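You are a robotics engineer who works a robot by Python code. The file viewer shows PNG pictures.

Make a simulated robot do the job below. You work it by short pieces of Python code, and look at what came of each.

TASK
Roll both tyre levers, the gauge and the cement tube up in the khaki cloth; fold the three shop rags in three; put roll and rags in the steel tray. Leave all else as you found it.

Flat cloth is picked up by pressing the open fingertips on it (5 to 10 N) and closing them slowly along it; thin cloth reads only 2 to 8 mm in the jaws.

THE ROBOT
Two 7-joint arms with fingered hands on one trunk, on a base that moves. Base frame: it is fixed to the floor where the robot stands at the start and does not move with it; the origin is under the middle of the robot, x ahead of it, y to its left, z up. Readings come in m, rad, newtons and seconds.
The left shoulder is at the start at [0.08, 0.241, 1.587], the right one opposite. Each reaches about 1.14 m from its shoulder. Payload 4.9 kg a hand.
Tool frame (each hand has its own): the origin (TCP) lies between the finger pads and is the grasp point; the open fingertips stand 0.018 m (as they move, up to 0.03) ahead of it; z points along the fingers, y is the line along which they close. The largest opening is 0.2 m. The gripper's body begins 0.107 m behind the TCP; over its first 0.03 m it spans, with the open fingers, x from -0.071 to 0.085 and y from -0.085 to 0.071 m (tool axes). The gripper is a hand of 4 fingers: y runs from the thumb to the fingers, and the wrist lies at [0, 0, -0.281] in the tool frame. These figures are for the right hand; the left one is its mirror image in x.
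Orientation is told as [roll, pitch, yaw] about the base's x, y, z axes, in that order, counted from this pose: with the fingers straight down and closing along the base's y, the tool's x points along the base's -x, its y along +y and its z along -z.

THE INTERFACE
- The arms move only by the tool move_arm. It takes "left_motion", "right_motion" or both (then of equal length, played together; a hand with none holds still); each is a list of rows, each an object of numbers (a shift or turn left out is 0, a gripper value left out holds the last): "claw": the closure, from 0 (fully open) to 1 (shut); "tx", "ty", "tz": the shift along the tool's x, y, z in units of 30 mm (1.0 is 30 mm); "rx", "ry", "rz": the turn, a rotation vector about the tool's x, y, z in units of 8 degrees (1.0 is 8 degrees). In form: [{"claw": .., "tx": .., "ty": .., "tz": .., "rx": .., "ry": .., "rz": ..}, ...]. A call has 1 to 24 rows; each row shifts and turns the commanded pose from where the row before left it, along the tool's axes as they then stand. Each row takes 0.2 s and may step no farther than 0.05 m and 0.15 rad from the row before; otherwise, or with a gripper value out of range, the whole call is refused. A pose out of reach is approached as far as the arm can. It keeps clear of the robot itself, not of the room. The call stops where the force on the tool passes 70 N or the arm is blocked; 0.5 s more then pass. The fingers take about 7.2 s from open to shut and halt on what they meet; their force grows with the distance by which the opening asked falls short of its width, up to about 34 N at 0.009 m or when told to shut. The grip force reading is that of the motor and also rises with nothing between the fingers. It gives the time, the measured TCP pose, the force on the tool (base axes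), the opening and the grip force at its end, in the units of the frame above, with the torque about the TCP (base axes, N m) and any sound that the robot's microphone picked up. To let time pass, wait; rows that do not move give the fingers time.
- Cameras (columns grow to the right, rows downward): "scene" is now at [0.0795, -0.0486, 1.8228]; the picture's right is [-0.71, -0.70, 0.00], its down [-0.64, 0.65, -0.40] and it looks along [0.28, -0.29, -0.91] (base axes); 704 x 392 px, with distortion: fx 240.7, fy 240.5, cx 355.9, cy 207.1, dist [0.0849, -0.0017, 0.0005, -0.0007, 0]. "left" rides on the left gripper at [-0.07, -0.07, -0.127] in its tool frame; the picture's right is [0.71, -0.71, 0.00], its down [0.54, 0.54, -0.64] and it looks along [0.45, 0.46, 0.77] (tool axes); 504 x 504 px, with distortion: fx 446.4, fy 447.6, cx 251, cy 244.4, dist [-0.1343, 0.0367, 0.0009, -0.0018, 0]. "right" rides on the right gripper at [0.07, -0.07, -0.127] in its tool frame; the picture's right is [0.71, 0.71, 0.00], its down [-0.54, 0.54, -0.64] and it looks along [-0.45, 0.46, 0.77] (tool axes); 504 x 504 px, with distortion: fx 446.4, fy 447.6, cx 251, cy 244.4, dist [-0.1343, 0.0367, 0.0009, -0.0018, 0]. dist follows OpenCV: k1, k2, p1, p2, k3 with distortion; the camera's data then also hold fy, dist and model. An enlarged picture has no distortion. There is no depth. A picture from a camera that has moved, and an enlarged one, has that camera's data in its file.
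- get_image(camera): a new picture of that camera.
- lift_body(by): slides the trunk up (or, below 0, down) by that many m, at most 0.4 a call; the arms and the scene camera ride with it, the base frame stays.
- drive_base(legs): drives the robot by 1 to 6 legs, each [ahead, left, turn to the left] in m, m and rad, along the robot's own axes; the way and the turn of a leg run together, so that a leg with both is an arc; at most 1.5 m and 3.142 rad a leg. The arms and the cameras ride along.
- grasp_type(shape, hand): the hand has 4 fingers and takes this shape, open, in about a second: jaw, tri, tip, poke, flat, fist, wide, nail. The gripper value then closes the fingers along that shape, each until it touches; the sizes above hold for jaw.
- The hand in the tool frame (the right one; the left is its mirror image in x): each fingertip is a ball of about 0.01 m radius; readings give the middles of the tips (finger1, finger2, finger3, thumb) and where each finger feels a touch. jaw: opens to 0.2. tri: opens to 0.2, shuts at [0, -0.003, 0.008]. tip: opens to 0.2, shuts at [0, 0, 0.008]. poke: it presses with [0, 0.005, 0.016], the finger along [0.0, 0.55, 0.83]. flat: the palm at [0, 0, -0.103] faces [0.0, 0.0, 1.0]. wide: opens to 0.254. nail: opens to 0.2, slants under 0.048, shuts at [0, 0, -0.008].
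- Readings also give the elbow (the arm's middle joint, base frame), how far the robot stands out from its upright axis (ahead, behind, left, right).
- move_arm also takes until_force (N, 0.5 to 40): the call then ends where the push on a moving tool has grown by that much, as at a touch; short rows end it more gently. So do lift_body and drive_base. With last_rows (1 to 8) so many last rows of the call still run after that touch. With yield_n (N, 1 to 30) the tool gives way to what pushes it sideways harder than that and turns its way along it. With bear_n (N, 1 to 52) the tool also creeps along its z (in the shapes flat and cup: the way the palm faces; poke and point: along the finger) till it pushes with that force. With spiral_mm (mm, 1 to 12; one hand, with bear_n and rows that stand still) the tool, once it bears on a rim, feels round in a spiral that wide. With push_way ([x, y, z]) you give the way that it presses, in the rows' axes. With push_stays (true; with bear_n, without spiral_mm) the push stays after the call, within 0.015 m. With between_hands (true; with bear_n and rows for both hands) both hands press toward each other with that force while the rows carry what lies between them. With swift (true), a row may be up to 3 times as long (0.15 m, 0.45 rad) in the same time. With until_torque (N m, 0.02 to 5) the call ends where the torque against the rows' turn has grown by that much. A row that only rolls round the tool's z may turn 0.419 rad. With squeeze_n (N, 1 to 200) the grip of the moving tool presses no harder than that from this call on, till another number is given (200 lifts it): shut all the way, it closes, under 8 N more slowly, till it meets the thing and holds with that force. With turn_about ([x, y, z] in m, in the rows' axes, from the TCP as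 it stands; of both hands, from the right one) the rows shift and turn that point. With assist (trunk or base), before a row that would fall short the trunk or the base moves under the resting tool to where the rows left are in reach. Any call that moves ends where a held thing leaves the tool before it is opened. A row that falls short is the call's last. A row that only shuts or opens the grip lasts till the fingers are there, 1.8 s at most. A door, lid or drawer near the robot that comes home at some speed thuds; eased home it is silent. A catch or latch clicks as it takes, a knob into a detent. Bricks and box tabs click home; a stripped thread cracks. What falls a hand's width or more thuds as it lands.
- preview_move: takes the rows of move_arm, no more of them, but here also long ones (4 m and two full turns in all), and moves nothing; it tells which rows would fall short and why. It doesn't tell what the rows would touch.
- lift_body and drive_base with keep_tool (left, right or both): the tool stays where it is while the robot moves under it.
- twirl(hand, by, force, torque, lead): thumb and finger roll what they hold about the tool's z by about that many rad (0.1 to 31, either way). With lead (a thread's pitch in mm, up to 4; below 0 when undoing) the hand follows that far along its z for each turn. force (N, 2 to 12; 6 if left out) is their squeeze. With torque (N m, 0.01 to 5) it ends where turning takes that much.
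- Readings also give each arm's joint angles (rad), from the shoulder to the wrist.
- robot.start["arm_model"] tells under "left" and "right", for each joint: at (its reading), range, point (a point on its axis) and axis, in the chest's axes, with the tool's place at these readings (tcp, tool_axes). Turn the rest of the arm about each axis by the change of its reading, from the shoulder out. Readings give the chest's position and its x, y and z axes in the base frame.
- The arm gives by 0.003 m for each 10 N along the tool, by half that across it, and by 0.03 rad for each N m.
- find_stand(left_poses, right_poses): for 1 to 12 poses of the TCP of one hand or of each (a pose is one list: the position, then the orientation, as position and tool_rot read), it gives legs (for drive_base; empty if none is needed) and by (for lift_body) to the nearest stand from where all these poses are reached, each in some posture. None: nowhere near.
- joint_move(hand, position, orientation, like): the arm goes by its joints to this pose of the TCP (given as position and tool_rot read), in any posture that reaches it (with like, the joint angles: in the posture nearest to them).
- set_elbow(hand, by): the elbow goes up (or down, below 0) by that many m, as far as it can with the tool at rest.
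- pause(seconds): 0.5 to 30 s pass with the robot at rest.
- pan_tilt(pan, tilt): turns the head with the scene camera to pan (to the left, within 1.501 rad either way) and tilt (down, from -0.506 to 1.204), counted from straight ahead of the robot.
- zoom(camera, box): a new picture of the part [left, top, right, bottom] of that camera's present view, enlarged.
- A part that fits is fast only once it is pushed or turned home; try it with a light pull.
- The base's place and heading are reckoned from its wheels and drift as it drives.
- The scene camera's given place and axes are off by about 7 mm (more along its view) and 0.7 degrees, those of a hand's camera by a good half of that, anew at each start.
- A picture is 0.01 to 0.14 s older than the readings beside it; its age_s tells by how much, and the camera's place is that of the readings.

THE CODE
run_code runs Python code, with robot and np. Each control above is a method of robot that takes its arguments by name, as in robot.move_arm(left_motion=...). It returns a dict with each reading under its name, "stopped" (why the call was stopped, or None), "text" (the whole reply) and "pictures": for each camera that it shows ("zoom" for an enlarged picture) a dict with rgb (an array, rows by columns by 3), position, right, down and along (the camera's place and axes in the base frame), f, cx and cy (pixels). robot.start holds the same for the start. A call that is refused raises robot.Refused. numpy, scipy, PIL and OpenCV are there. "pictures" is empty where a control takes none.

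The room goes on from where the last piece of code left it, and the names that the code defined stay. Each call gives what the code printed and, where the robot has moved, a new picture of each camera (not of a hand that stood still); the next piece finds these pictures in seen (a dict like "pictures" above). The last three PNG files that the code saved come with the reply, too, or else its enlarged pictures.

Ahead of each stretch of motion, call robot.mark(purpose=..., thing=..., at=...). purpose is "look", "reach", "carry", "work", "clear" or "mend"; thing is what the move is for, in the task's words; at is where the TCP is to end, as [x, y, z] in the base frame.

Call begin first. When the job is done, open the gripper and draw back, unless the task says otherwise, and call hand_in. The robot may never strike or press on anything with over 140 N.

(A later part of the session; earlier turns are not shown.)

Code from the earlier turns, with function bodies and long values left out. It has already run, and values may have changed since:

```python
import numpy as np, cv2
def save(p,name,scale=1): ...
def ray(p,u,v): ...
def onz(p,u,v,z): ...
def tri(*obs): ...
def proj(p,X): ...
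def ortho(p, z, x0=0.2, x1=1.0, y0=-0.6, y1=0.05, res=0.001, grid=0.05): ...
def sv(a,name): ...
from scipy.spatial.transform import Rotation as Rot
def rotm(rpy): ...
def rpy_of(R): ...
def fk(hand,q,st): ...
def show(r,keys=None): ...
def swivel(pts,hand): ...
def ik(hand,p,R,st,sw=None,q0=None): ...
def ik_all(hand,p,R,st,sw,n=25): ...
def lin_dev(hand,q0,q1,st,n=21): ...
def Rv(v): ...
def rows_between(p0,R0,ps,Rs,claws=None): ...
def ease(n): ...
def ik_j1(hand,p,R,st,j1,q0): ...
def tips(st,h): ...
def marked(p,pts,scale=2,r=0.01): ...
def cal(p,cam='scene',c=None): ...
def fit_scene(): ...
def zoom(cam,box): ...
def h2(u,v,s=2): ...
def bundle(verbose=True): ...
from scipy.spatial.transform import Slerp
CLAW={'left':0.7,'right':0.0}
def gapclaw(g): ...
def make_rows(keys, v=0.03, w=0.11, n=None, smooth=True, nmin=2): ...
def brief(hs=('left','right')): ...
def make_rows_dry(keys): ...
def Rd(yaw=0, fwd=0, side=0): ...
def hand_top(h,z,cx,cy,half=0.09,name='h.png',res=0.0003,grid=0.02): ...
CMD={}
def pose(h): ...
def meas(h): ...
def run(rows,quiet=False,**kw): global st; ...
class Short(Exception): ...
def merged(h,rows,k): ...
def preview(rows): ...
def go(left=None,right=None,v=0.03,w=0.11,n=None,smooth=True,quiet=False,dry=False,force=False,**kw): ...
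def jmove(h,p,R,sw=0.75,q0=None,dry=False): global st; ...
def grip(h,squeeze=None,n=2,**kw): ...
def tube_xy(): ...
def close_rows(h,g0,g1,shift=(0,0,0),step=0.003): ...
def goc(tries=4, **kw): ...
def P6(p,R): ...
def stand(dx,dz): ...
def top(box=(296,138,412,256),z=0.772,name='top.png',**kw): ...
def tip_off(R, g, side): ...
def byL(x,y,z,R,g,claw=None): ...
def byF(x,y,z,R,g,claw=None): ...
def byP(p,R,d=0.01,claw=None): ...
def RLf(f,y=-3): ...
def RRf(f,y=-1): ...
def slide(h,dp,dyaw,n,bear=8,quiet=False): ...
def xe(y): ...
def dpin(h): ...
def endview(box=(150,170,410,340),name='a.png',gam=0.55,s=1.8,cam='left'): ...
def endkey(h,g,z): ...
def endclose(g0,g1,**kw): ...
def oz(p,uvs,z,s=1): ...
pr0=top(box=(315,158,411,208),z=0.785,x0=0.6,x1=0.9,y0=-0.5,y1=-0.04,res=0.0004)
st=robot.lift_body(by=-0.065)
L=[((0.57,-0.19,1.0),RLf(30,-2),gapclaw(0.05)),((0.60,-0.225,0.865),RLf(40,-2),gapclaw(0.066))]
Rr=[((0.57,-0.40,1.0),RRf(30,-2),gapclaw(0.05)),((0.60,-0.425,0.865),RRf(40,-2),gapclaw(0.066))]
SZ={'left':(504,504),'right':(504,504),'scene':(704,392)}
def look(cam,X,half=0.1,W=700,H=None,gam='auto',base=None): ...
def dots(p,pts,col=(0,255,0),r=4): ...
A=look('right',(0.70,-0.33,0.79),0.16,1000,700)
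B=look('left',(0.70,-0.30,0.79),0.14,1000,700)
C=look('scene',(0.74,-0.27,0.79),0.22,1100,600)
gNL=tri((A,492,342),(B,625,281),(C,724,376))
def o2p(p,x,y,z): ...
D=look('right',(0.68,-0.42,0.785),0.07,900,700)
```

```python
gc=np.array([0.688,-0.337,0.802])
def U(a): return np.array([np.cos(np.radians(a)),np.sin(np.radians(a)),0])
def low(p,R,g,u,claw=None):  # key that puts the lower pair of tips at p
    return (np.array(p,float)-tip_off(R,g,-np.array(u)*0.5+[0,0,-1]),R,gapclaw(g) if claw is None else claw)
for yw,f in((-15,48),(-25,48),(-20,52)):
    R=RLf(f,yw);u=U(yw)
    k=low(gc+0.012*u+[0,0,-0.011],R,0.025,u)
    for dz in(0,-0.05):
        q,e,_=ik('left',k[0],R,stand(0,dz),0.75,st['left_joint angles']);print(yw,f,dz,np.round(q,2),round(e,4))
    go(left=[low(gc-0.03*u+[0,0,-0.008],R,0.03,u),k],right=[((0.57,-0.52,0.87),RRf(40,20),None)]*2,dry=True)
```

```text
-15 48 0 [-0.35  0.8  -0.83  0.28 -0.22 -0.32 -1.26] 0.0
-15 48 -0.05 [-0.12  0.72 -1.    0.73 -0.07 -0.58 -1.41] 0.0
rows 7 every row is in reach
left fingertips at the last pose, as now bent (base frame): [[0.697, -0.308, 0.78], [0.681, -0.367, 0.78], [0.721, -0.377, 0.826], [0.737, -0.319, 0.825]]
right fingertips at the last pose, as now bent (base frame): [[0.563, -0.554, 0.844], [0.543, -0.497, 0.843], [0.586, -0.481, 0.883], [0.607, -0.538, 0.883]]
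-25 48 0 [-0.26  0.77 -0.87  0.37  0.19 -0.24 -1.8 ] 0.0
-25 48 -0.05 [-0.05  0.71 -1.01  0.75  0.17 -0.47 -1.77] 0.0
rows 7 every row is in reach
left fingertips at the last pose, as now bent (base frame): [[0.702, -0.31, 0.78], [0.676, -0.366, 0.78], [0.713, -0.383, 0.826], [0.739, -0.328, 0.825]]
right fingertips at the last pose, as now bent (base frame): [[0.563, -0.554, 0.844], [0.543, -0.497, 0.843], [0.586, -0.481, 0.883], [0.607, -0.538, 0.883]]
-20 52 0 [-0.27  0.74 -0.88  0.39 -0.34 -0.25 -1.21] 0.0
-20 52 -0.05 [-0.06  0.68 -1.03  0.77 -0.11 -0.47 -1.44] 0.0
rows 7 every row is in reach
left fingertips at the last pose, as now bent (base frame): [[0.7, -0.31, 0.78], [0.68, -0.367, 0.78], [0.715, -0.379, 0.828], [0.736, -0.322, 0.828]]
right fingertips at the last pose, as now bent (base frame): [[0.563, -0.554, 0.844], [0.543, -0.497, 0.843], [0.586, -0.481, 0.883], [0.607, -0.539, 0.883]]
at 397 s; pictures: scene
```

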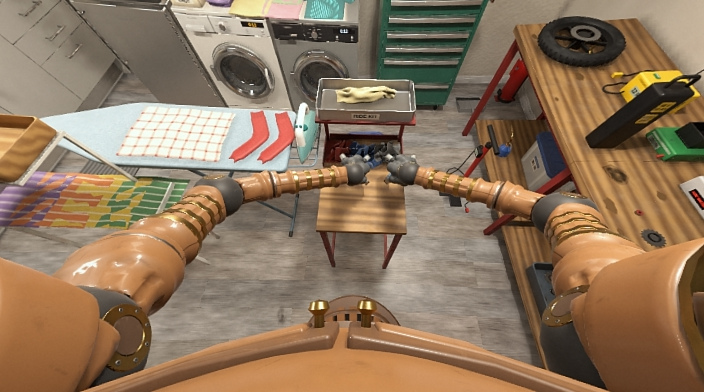

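```python
robot.mark(purpose='reach',thing='grey shop rag',at=[0.665,-0.33,0.81])
st=robot.drive_base(legs=[[0.10,0,0]],keep_tool='both');CMD.clear();print(st['stopped'],st['robot x, y, heading'],st['chest position'])
yw,f=-15,48;R=RLf(f,yw);u=U(yw)
L=[((0.62,-0.285,0.845),RLf(44,-9),gapclaw(0.045)),low(gc-0.035*u+[0,0,-0.006],R,0.027,u)]
Rr=[((0.58,-0.49,0.865),RRf(40,10),None),((0.585,-0.525,0.85),RRf(42,22),None)]
go(left=L,right=Rr,v=0.018,w=0.08)
print(tips(st,'left'))
A=look('right',gc,0.09,800,700);B=look('left',gc,0.06,800,700);C=look('scene',gc,0.12,800,600)
for n,p in zip('abc',(A,B,C)): sv(dots(p,np.vstack([gc,tips(st,'left')])),n+'.png')
```

```text
None [-0.0741, -0.2209, 0.012] [-0.0683, -0.2221, 1.5344]
left p [0.6588, -0.3293, 0.8132] rot [-0.665, 0.55, 1.904] F [-3.2, -0.1, -3.9] gap 0.0262 gf 0.0 q [ 0.23  0.78 -1.86  1.2  -0.12 -0.86 -0.78]
right p [0.5851, -0.5243, 0.8497] rot [-0.564, -0.497, 1.314] F [-0.8, 0.4, 2.6] gap 0.0655 gf 0.0 q [ 1.19  1.16 -2.37  1.69 -0.01 -0.42 -1.06]
t 402.8 stopped None ["left joints allow a turn about the tool's z of: [2.967, -4.712]", "right joints allow a turn about the tool's z of: [5.76, -2.618]"]
[[ 0.6581 -0.3129  0.7961]
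 [ 0.6499 -0.3432  0.7957]
 [ 0.6712 -0.3492  0.8199]
 [ 0.679  -0.3183  0.8201]]
at 403 s; pictures: scene, right, left, a.png, b.png, c.png
```

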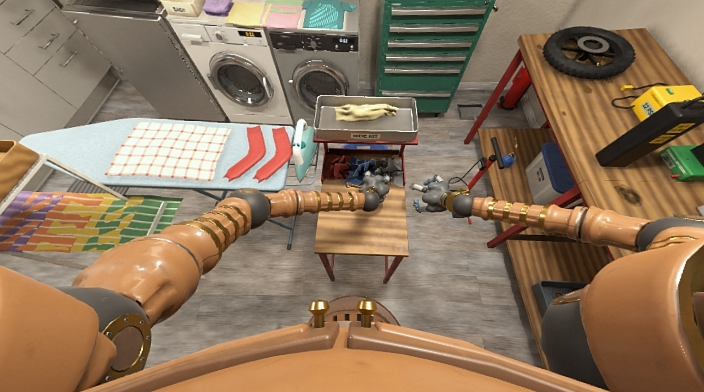

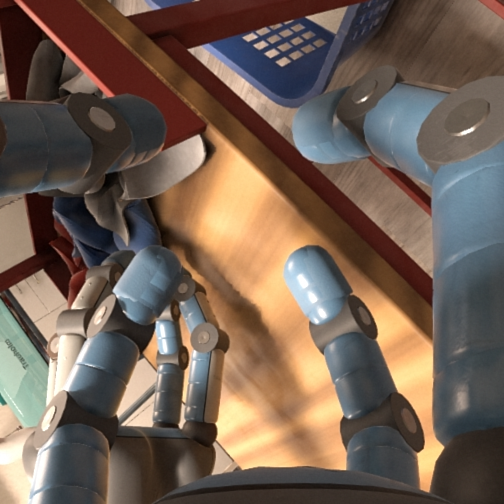

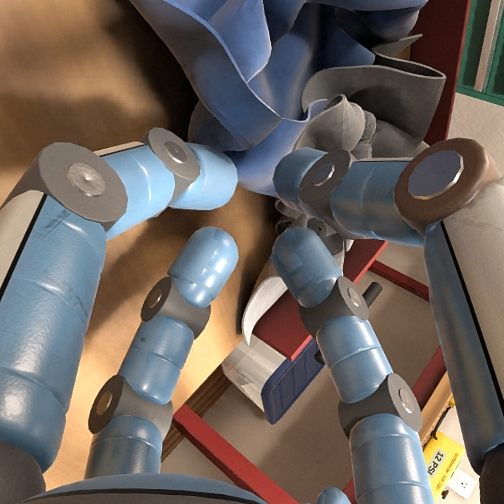

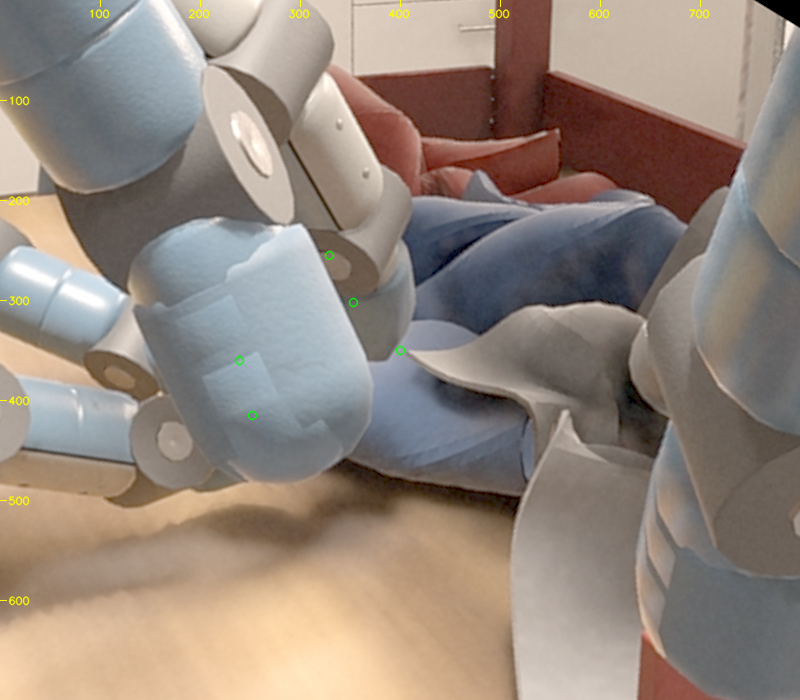

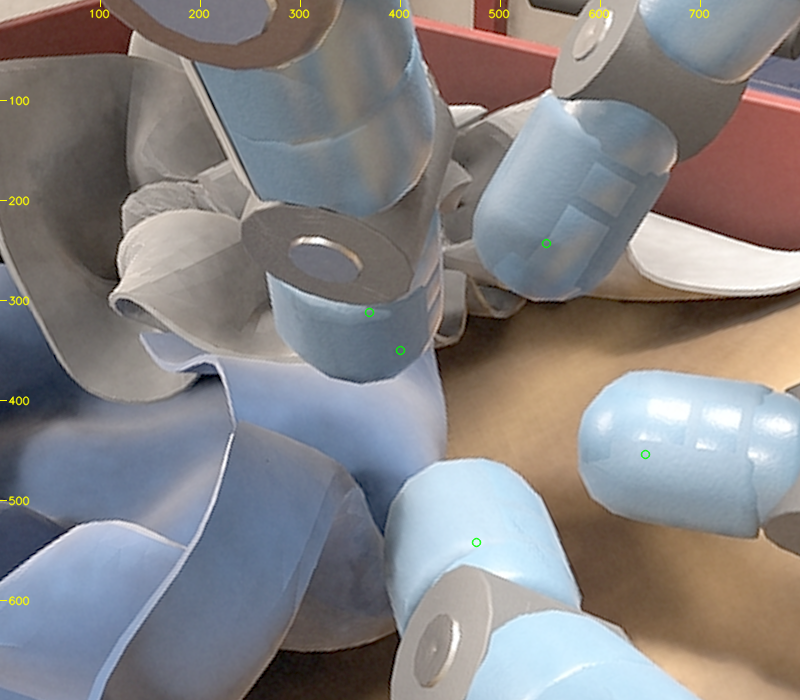

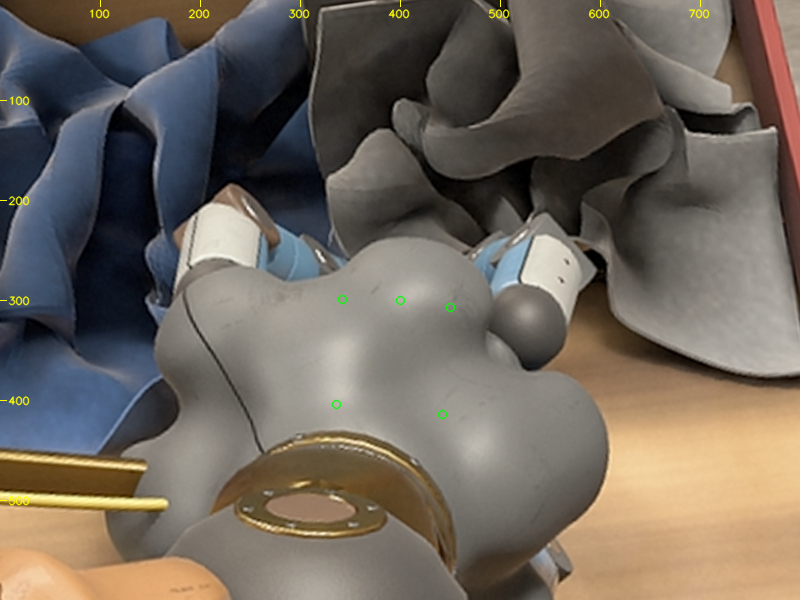

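```python
robot.mark(purpose='reach',thing='grey shop rag',at=[0.703,-0.345,0.806])
sh=np.array([0,-0.003,0])
go(left=[low(gc-0.012*u+sh+[0,0,-0.011],R,0.027,u),low(gc+0.012*u+sh+[0,0,-0.011],R,0.024,u)],v=0.01)
A=look('right',gc,0.07,800,700);B=look('left',gc+0.015*u,0.05,800,700)
grip('left',10,n=3);print(tips(st,'left'))
A2=look('right',gc,0.07,800,700);B2=look('left',gc+0.015*u,0.05,800,700)
sv(np.hstack([A['rgb'],A2['rgb']]),'a.png');sv(np.hstack([B['rgb'],B2['rgb']]),'b.png')
```

```text
left p [0.7033, -0.3441, 0.8077] rot [-0.667, 0.55, 1.904] F [-1.5, -0.7, -3.0] gap 0.024 gf 0.1 q [ 0.09  0.82 -1.78  1.01 -0.07 -0.75 -0.78]
t 404.9 stopped None ["left joints allow a turn about the tool's z of: [2.967, -4.887]"]
left p [0.7033, -0.3442, 0.8078] rot [-0.667, 0.55, 1.904] F [-1.5, -0.9, -3.1] gap 0.0 gf 9.8 q [ 0.09  0.82 -1.78  1.01 -0.07 -0.75 -0.78]
t 406.9 stopped None ['left_mean force: [-1.49, -0.8, -3.06]', 'right_mean force: [-0.5, 0.5, 2.67]', "left joints allow a turn about the tool's z of: [2.967, -4.887]"]
[[ 0.7098 -0.3391  0.7941]
 [ 0.706  -0.3527  0.7939]
 [ 0.7146 -0.354   0.8034]
 [ 0.7189 -0.3389  0.8057]]
at 408 s; pictures: scene, left, a.png, b.png
```

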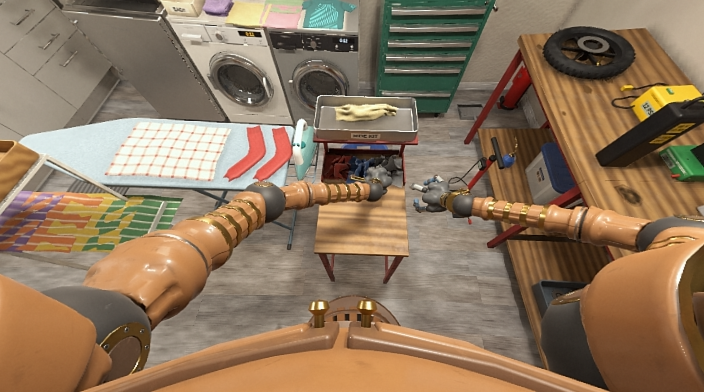

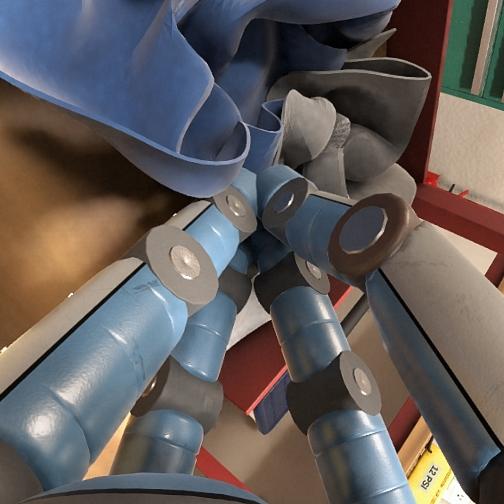

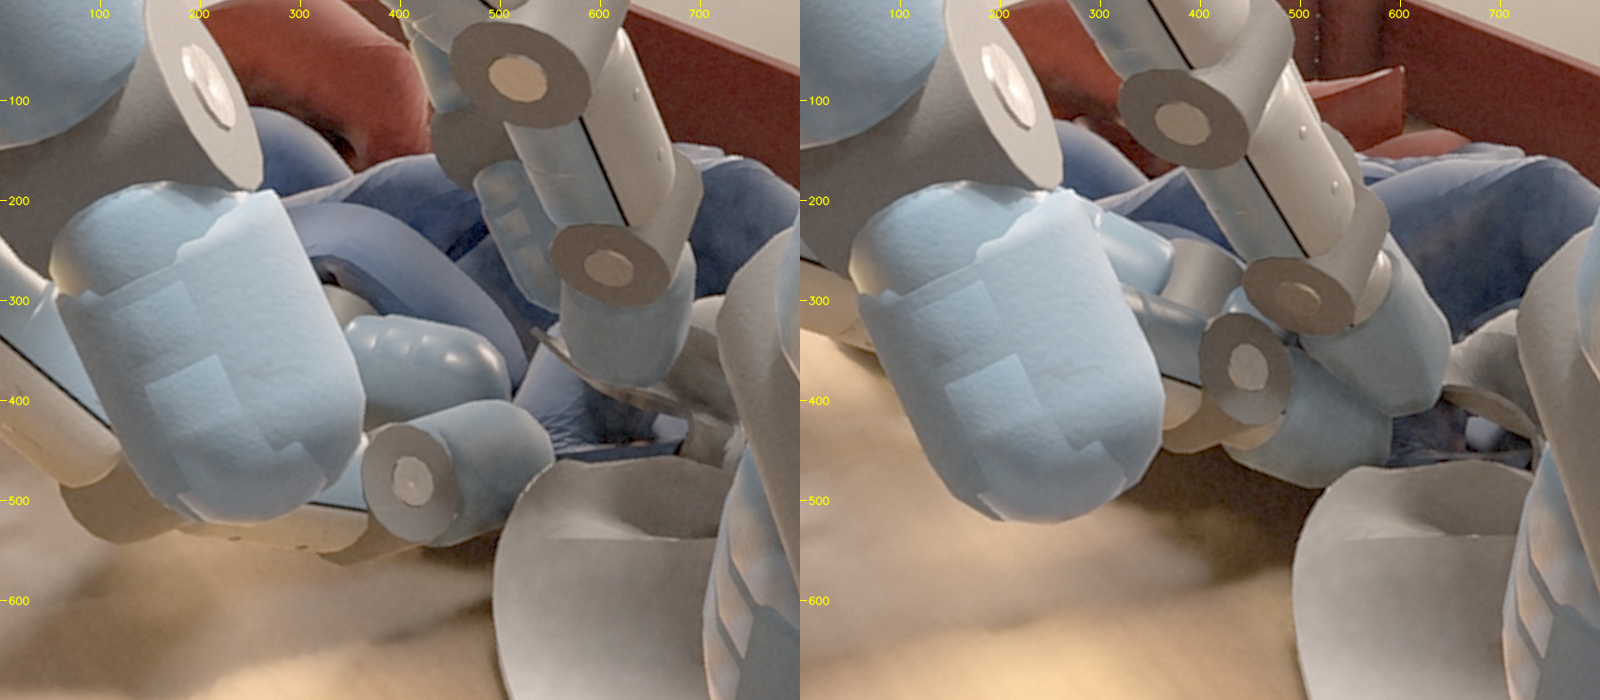

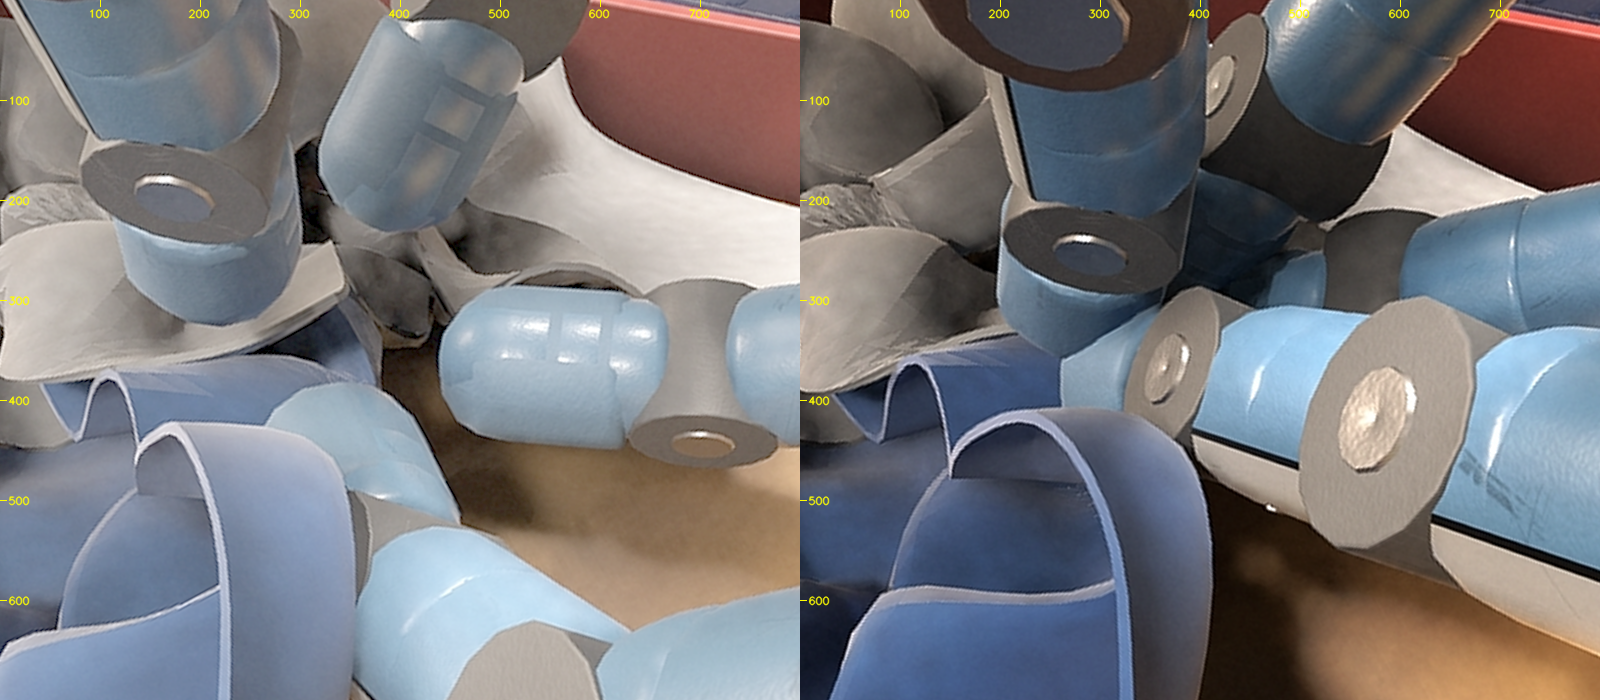

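```python
robot.mark(purpose='carry',thing='grey shop rag',at=[0.64,-0.335,0.865])
goc(left=[((0.69,-0.346,0.835),RLf(46,-14),None),((0.64,-0.338,0.868),RLf(42,-10),None)],v=0.012)
P=pose('left')[0]
A=look('right',(0.68,-0.37,0.82),0.12,900,700);B=look('left',(0.68,-0.35,0.82),0.10,800,700);C=look('scene',(0.70,-0.33,0.8),0.18,900,700)
for n,p in zip('abc',(A,B,C)): sv(p['rgb'],n+'.png')
```

```text
left p [0.6396, -0.3371, 0.8681] rot [-0.571, 0.49, 2.03] F [-1.5, 0.1, -3.6] gap 0.0 gf 2.2 q [ 0.24  0.85 -1.83  1.38  0.09 -1.07 -0.87]
t 410.5 stopped None ["left joints allow a turn about the tool's z of: [2.967, -4.712]"]
at 410 s; pictures: scene, left, a.png, b.png, c.png
```

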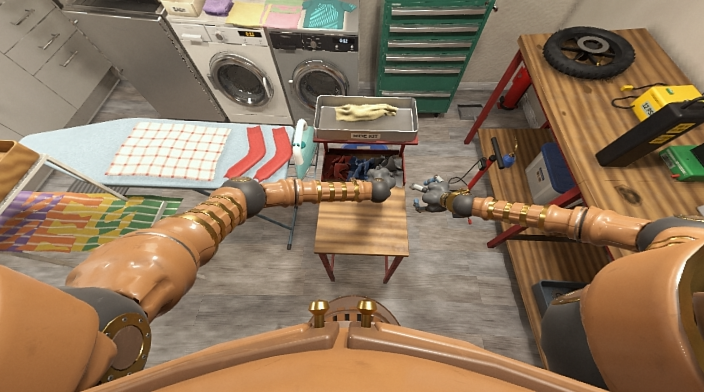

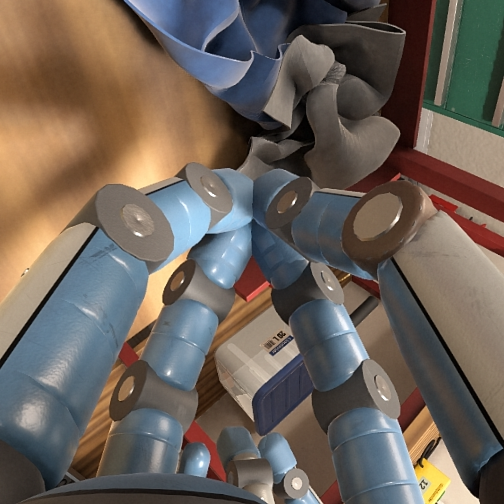

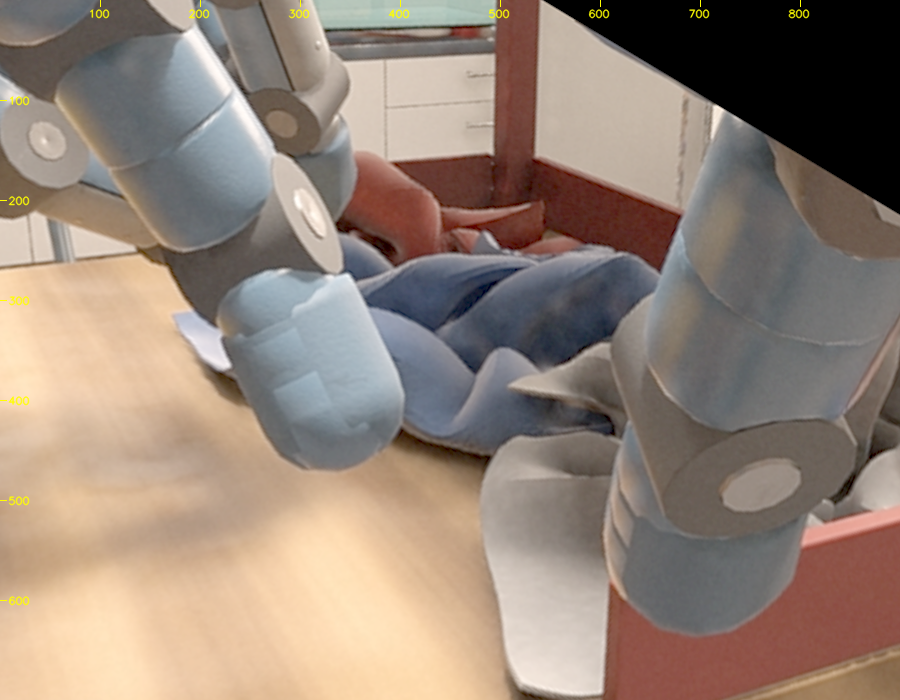

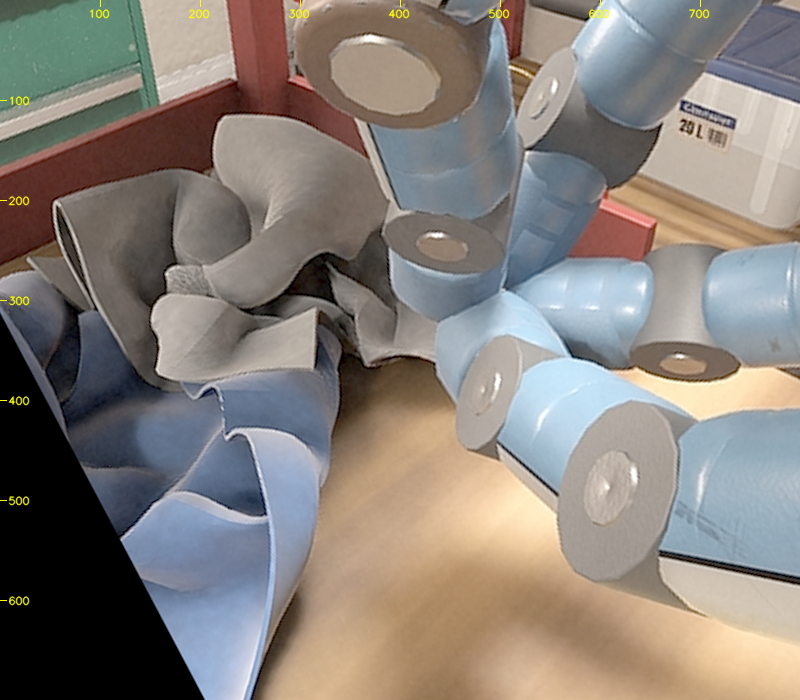

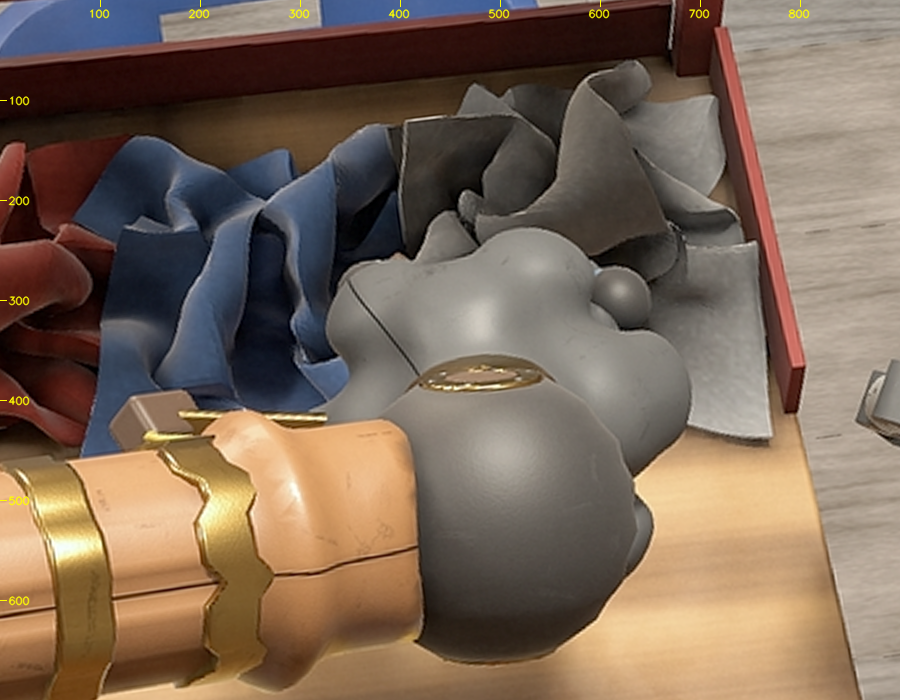

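```python
g2=tri((A,509,387),(B,313,368));print(g2, tri((A,607,417),(B,318,311)))
print('left edge',onz(B,200,381,0.795),onz(B,160,372,0.797))
```

```text
(array([ 0.711 , -0.3485,  0.7962]), [0.0005, 0.0005]) (array([ 0.7314, -0.3713,  0.7918]), [0.0011, 0.0011])
left edge [ 0.733 -0.325  0.795] [ 0.7426 -0.3189  0.797 ]
at 410 s; pictures: none, as the robot has not moved
```

```python
gc=np.array([0.711,-0.3485,0.796]);yw,f=-4,42;R=RLf(f,yw);u=U(yw)
def at(d,z,lat=0): return np.array([gc[0],gc[1],0])+d*u+lat*np.array([-u[1],u[0],0])+[0,0,z]
robot.mark(purpose='mend',thing='grey shop rag',at=[0.732,-0.35,0.803])
go(left=[low(at(-0.015,0.835),R,0.04,u),low(at(0.0,0.808),R,0.042,u),low(at(0.003,0.7875),R,0.042,u)],v=0.012)
print(tips(st,'left'))
A=look('right',gc+0.015*u,0.06,800,700);B=look('left',gc+0.015*u,0.05,800,700)
sv(np.hstack([A['rgb'],B['rgb']]),'a.png')
```

```text
left p [0.7251, -0.3484, 0.808] rot [-0.571, 0.489, 2.14] F [-1.7, -0.2, -1.7] gap 0.0425 gf 0.1 q [-0.08  0.85 -1.64  0.83  0.15 -0.83 -0.82]
t 413.2 stopped None ["left joints allow a turn about the tool's z of: [2.793, -4.538]"]
[[ 0.716  -0.3266  0.7877]
 [ 0.7128 -0.3685  0.788 ]
 [ 0.7451 -0.3717  0.8173]
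 [ 0.7474 -0.329   0.8168]]
at 413 s; pictures: scene, left, a.png
```

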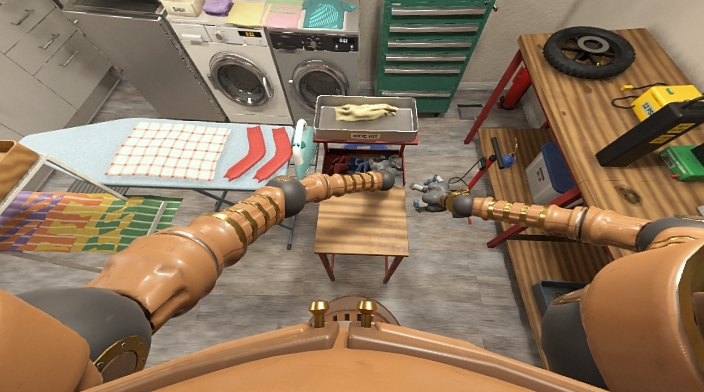

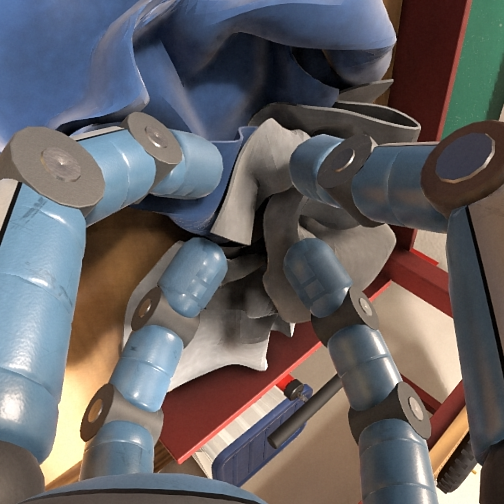

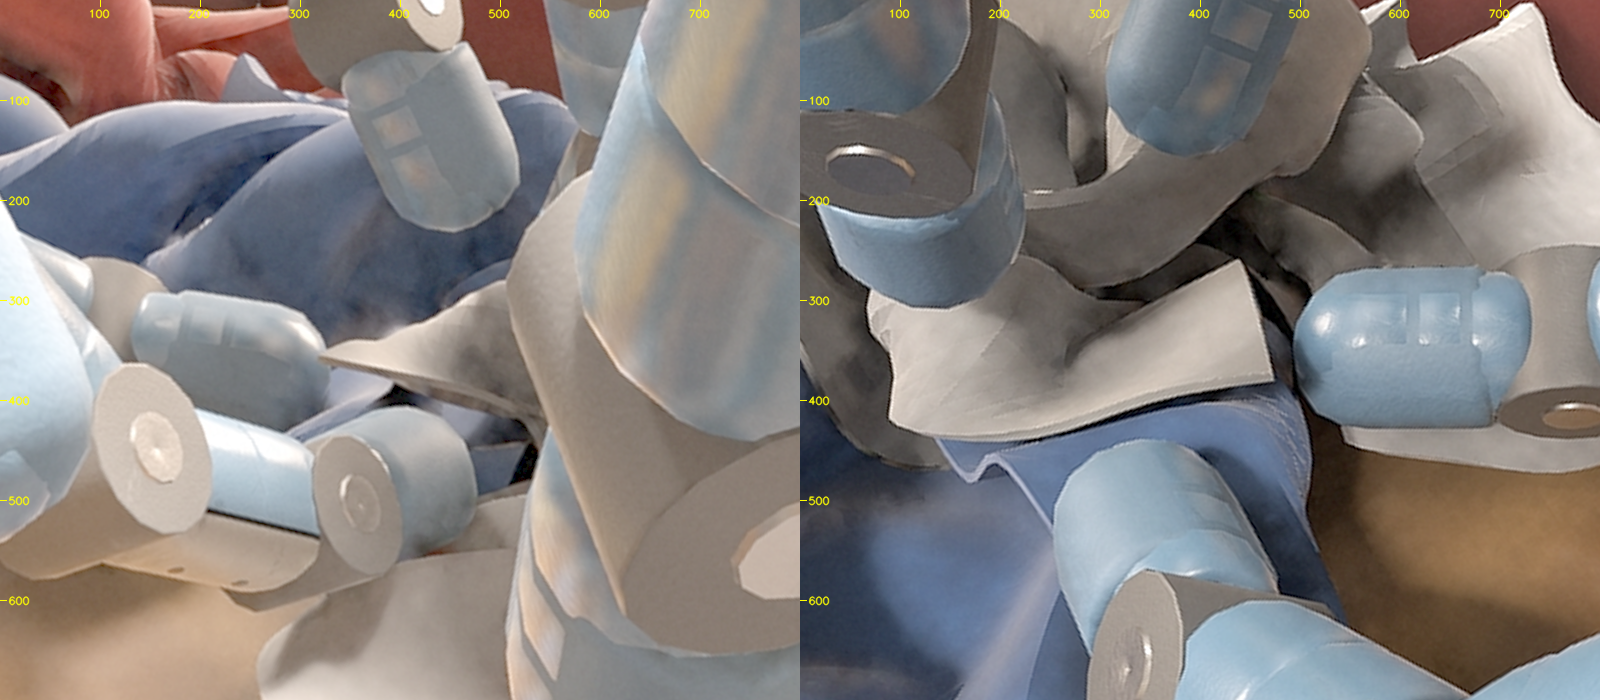

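```python
g2=tri((A,320,358),(B,472,380));print(g2)
gc=g2[0].copy()
def close_path(h,keys):  # keys: (pos,R,claw); rows paced by the fingers' speed
    p,R0=pose(h);c=CLAW[h];ps=[];Rs=[];cs=[]
    for k in keys:
        n=max(1,int(np.ceil(abs(k[2]-c)/0.026)),int(np.ceil(np.linalg.norm(k[0]-p)/0.01)))
        S=Slerp([0,1],Rot.from_matrix([R0,k[1]]))
        for t in np.arange(1,n+1)/n: ps.append(p+(k[0]-p)*t);Rs.append(S(t).as_matrix());cs.append(c+(k[2]-c)*t)
        p,R0,c=k
    return rows_between(*pose(h),ps,Rs,cs)
run({'left':close_path('left',[low(at(0.012,0.7865),R,0.028,u),low(at(0.021,0.7875),R,0.012,u)])})
A=look('right',gc+0.015*u,0.06,800,700);B=look('left',gc+0.015*u,0.05,800,700)
sv(np.hstack([A['rgb'],B['rgb']]),'a.png');print(tips(st,'left'))
```

```text
(array([ 0.7136, -0.3481,  0.7974]), [0.0008, 0.0008])
left p [0.7373, -0.3495, 0.8016] rot [-0.571, 0.489, 2.14] F [-1.8, 1.4, -2.1] gap 0.0142 gf 8.9 q [-0.14  0.86 -1.62  0.73  0.18 -0.77 -0.83]
t 415.8 stopped None ["left joints allow a turn about the tool's z of: [2.618, -4.363]"]
[[ 0.7371 -0.3395  0.7917]
 [ 0.7337 -0.359   0.7906]
 [ 0.7461 -0.3556  0.8039]
 [ 0.7506 -0.34    0.8034]]
at 417 s; pictures: scene, left, a.png
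```

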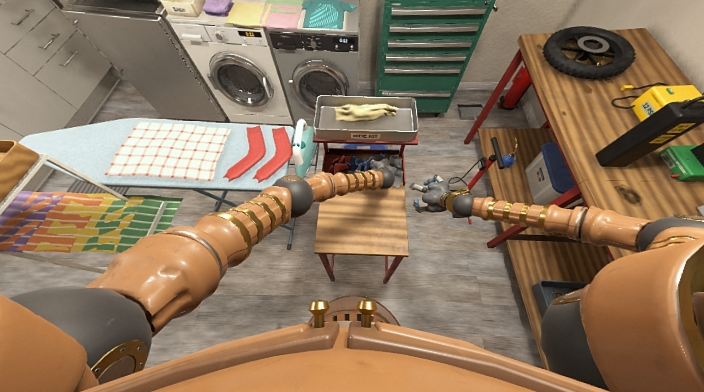

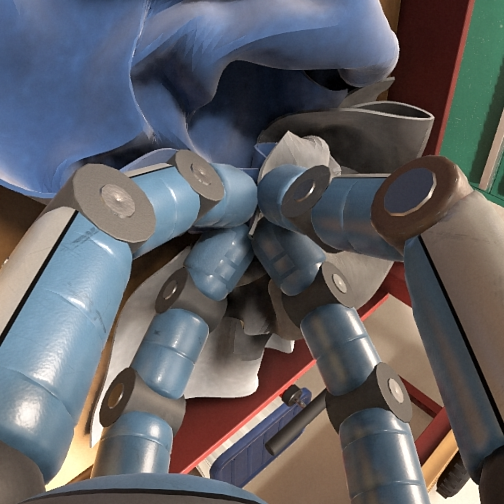

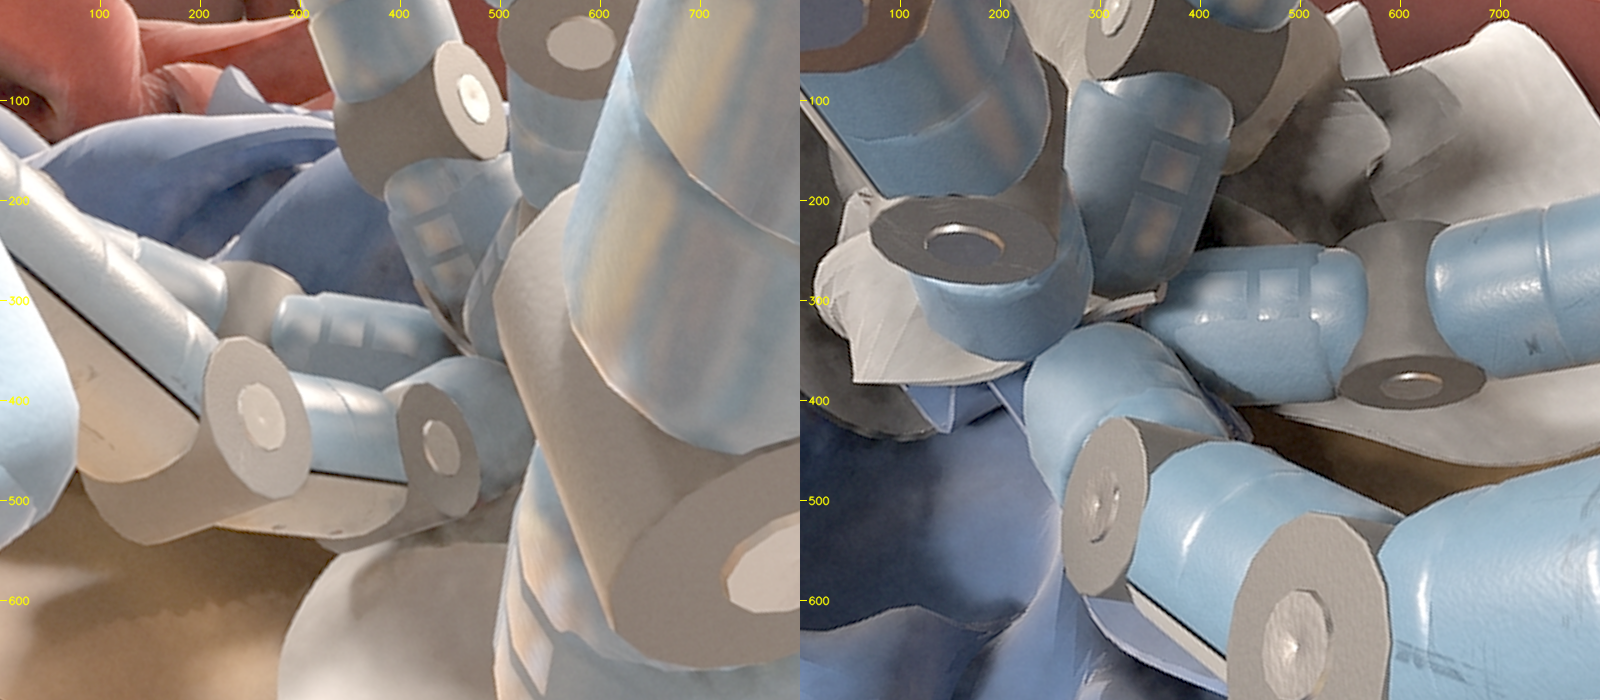

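```python
grip('left',10,n=2)
robot.mark(purpose='carry',thing='grey shop rag',at=[0.66,-0.34,0.865])
goc(left=[((0.72,-0.35,0.83),RLf(42,-4),None),((0.66,-0.342,0.868),RLf(42,-4),None)],v=0.012)
A=look('right',(0.69,-0.37,0.82),0.12,900,700);B=look('left',(0.69,-0.35,0.82),0.10,800,700);C=look('scene',(0.70,-0.33,0.8),0.18,900,700)
for n,p in zip('abc',(A,B,C)): sv(p['rgb'],n+'.png')
```

```text
left p [0.7372, -0.3496, 0.8016] rot [-0.571, 0.489, 2.14] F [-1.7, 1.4, -2.3] gap 0.012 gf 10.4 q [-0.14  0.86 -1.62  0.73  0.18 -0.77 -0.83]
t 417.6 stopped None ['left_mean force: [-1.71, 1.47, -2.18]', 'right_mean force: [-0.82, 0.56, 2.25]', "left joints allow a turn about the tool's z of: [2.618, -4.363]"]
left p [0.6602, -0.3413, 0.8695] rot [-0.571, 0.489, 2.138] F [-0.7, -0.8, -0.8] gap 0.0118 gf 10.5 q [ 0.16  0.85 -1.74  1.29  0.1  -1.12 -0.82]
t 420.3 stopped None ["left joints allow a turn about the tool's z of: [2.967, -4.538]"]
at 422 s; pictures: scene, left, a.png, b.png, c.png
```

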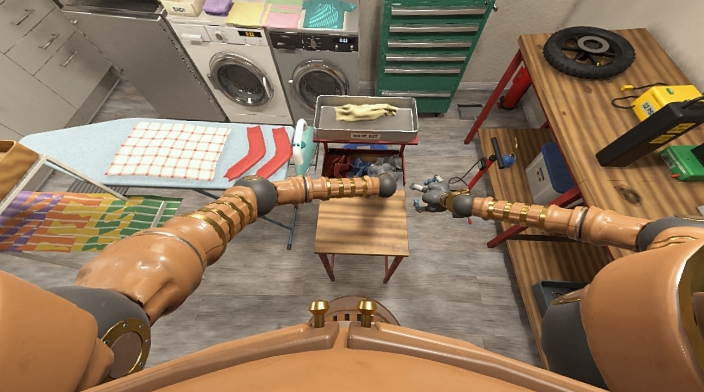

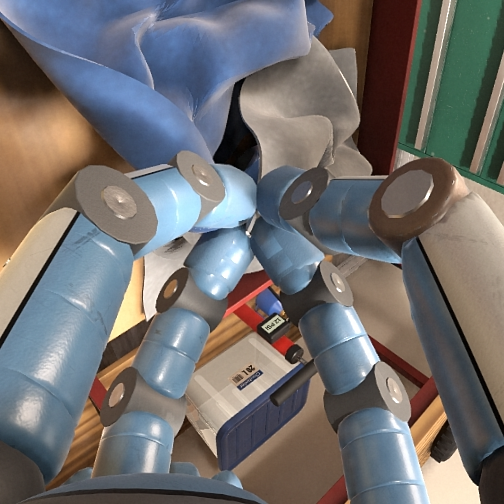

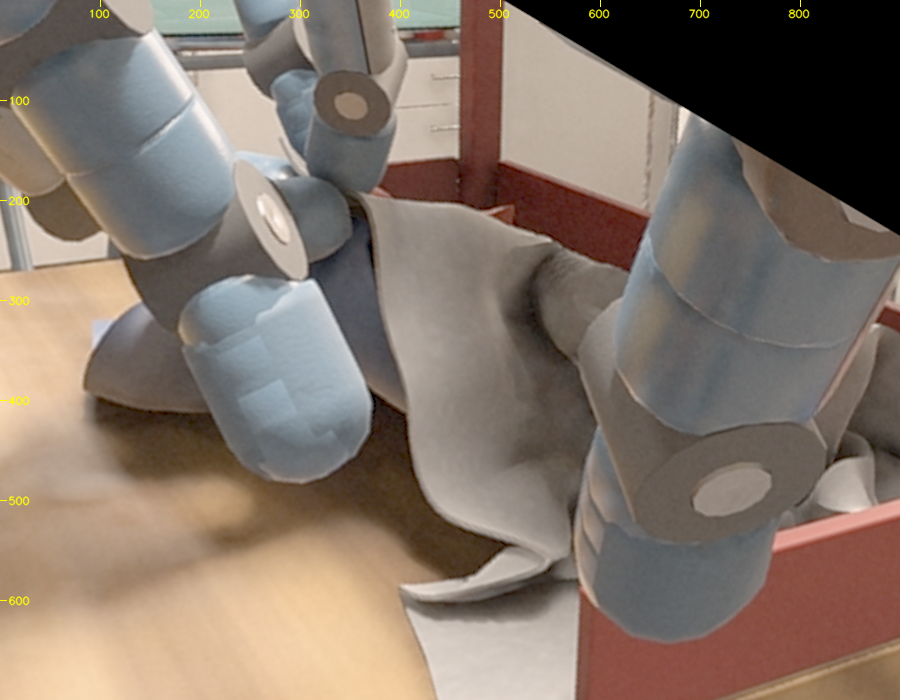

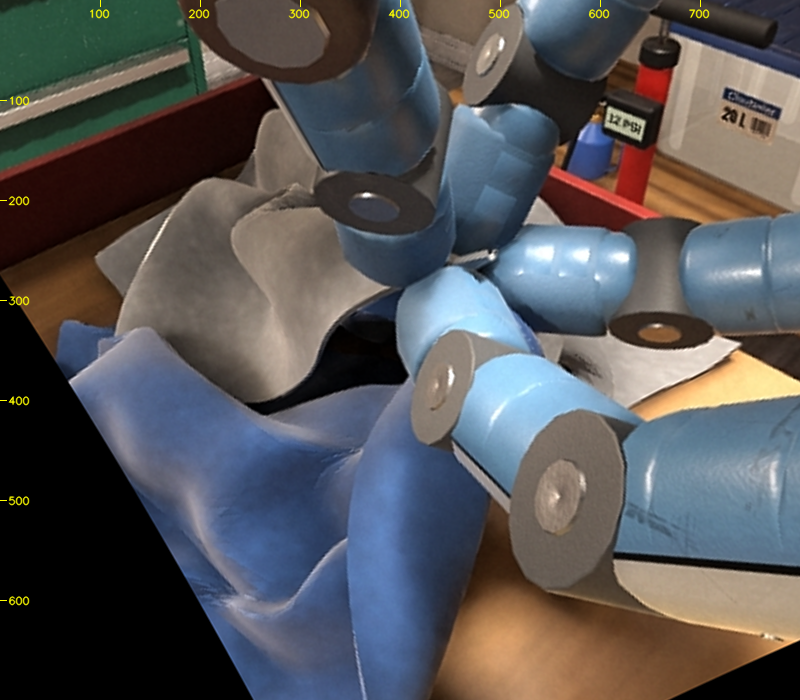

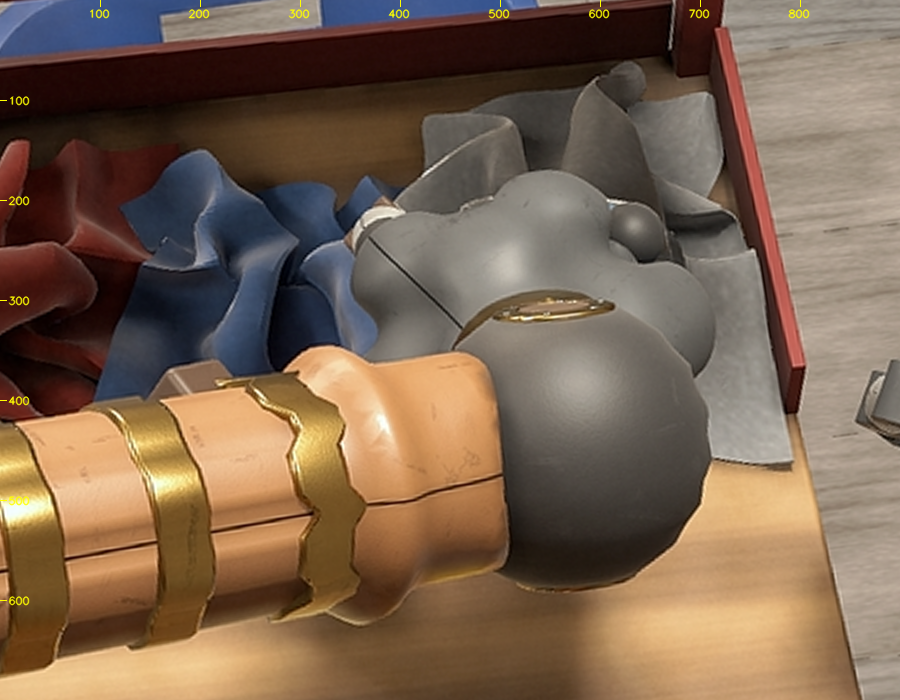

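```python
robot.mark(purpose='mend',thing='grey shop rag',at=[0.68,-0.36,0.85])
R=RLf(55,-8)
goc(left=[((0.682,-0.36,0.848),R,None)],v=0.012,w=0.08,quiet=True)
A0=look('right',(0.69,-0.37,0.83),0.08,800,700);B0=look('left',(0.69,-0.36,0.84),0.07,800,700)
run({'left':[dict(claw=gapclaw(0.032))]*3})
A=look('right',(0.69,-0.37,0.83),0.08,800,700);B=look('left',(0.69,-0.36,0.84),0.07,800,700)
sv(np.hstack([A0['rgb'],B0['rgb']]),'a.png');sv(np.hstack([A['rgb'],B['rgb']]),'b.png')
```

```text
left p [0.6816, -0.3604, 0.8474] rot [-0.791, 0.616, 1.949] F [-2.0, 0.5, -2.0] gap 0.0334 gf 0.1 q [ 0.08  0.79 -1.78  1.13 -0.23 -0.98 -0.61]
t 424.8 stopped None ['left_mean force: [-2.09, 0.45, -2.01]', 'right_mean force: [-0.79, 0.54, 2.26]', "left joints allow a turn about the tool's z of: [2.967, -4.363]"]
at 425 s; pictures: scene, left, a.png, b.png
```

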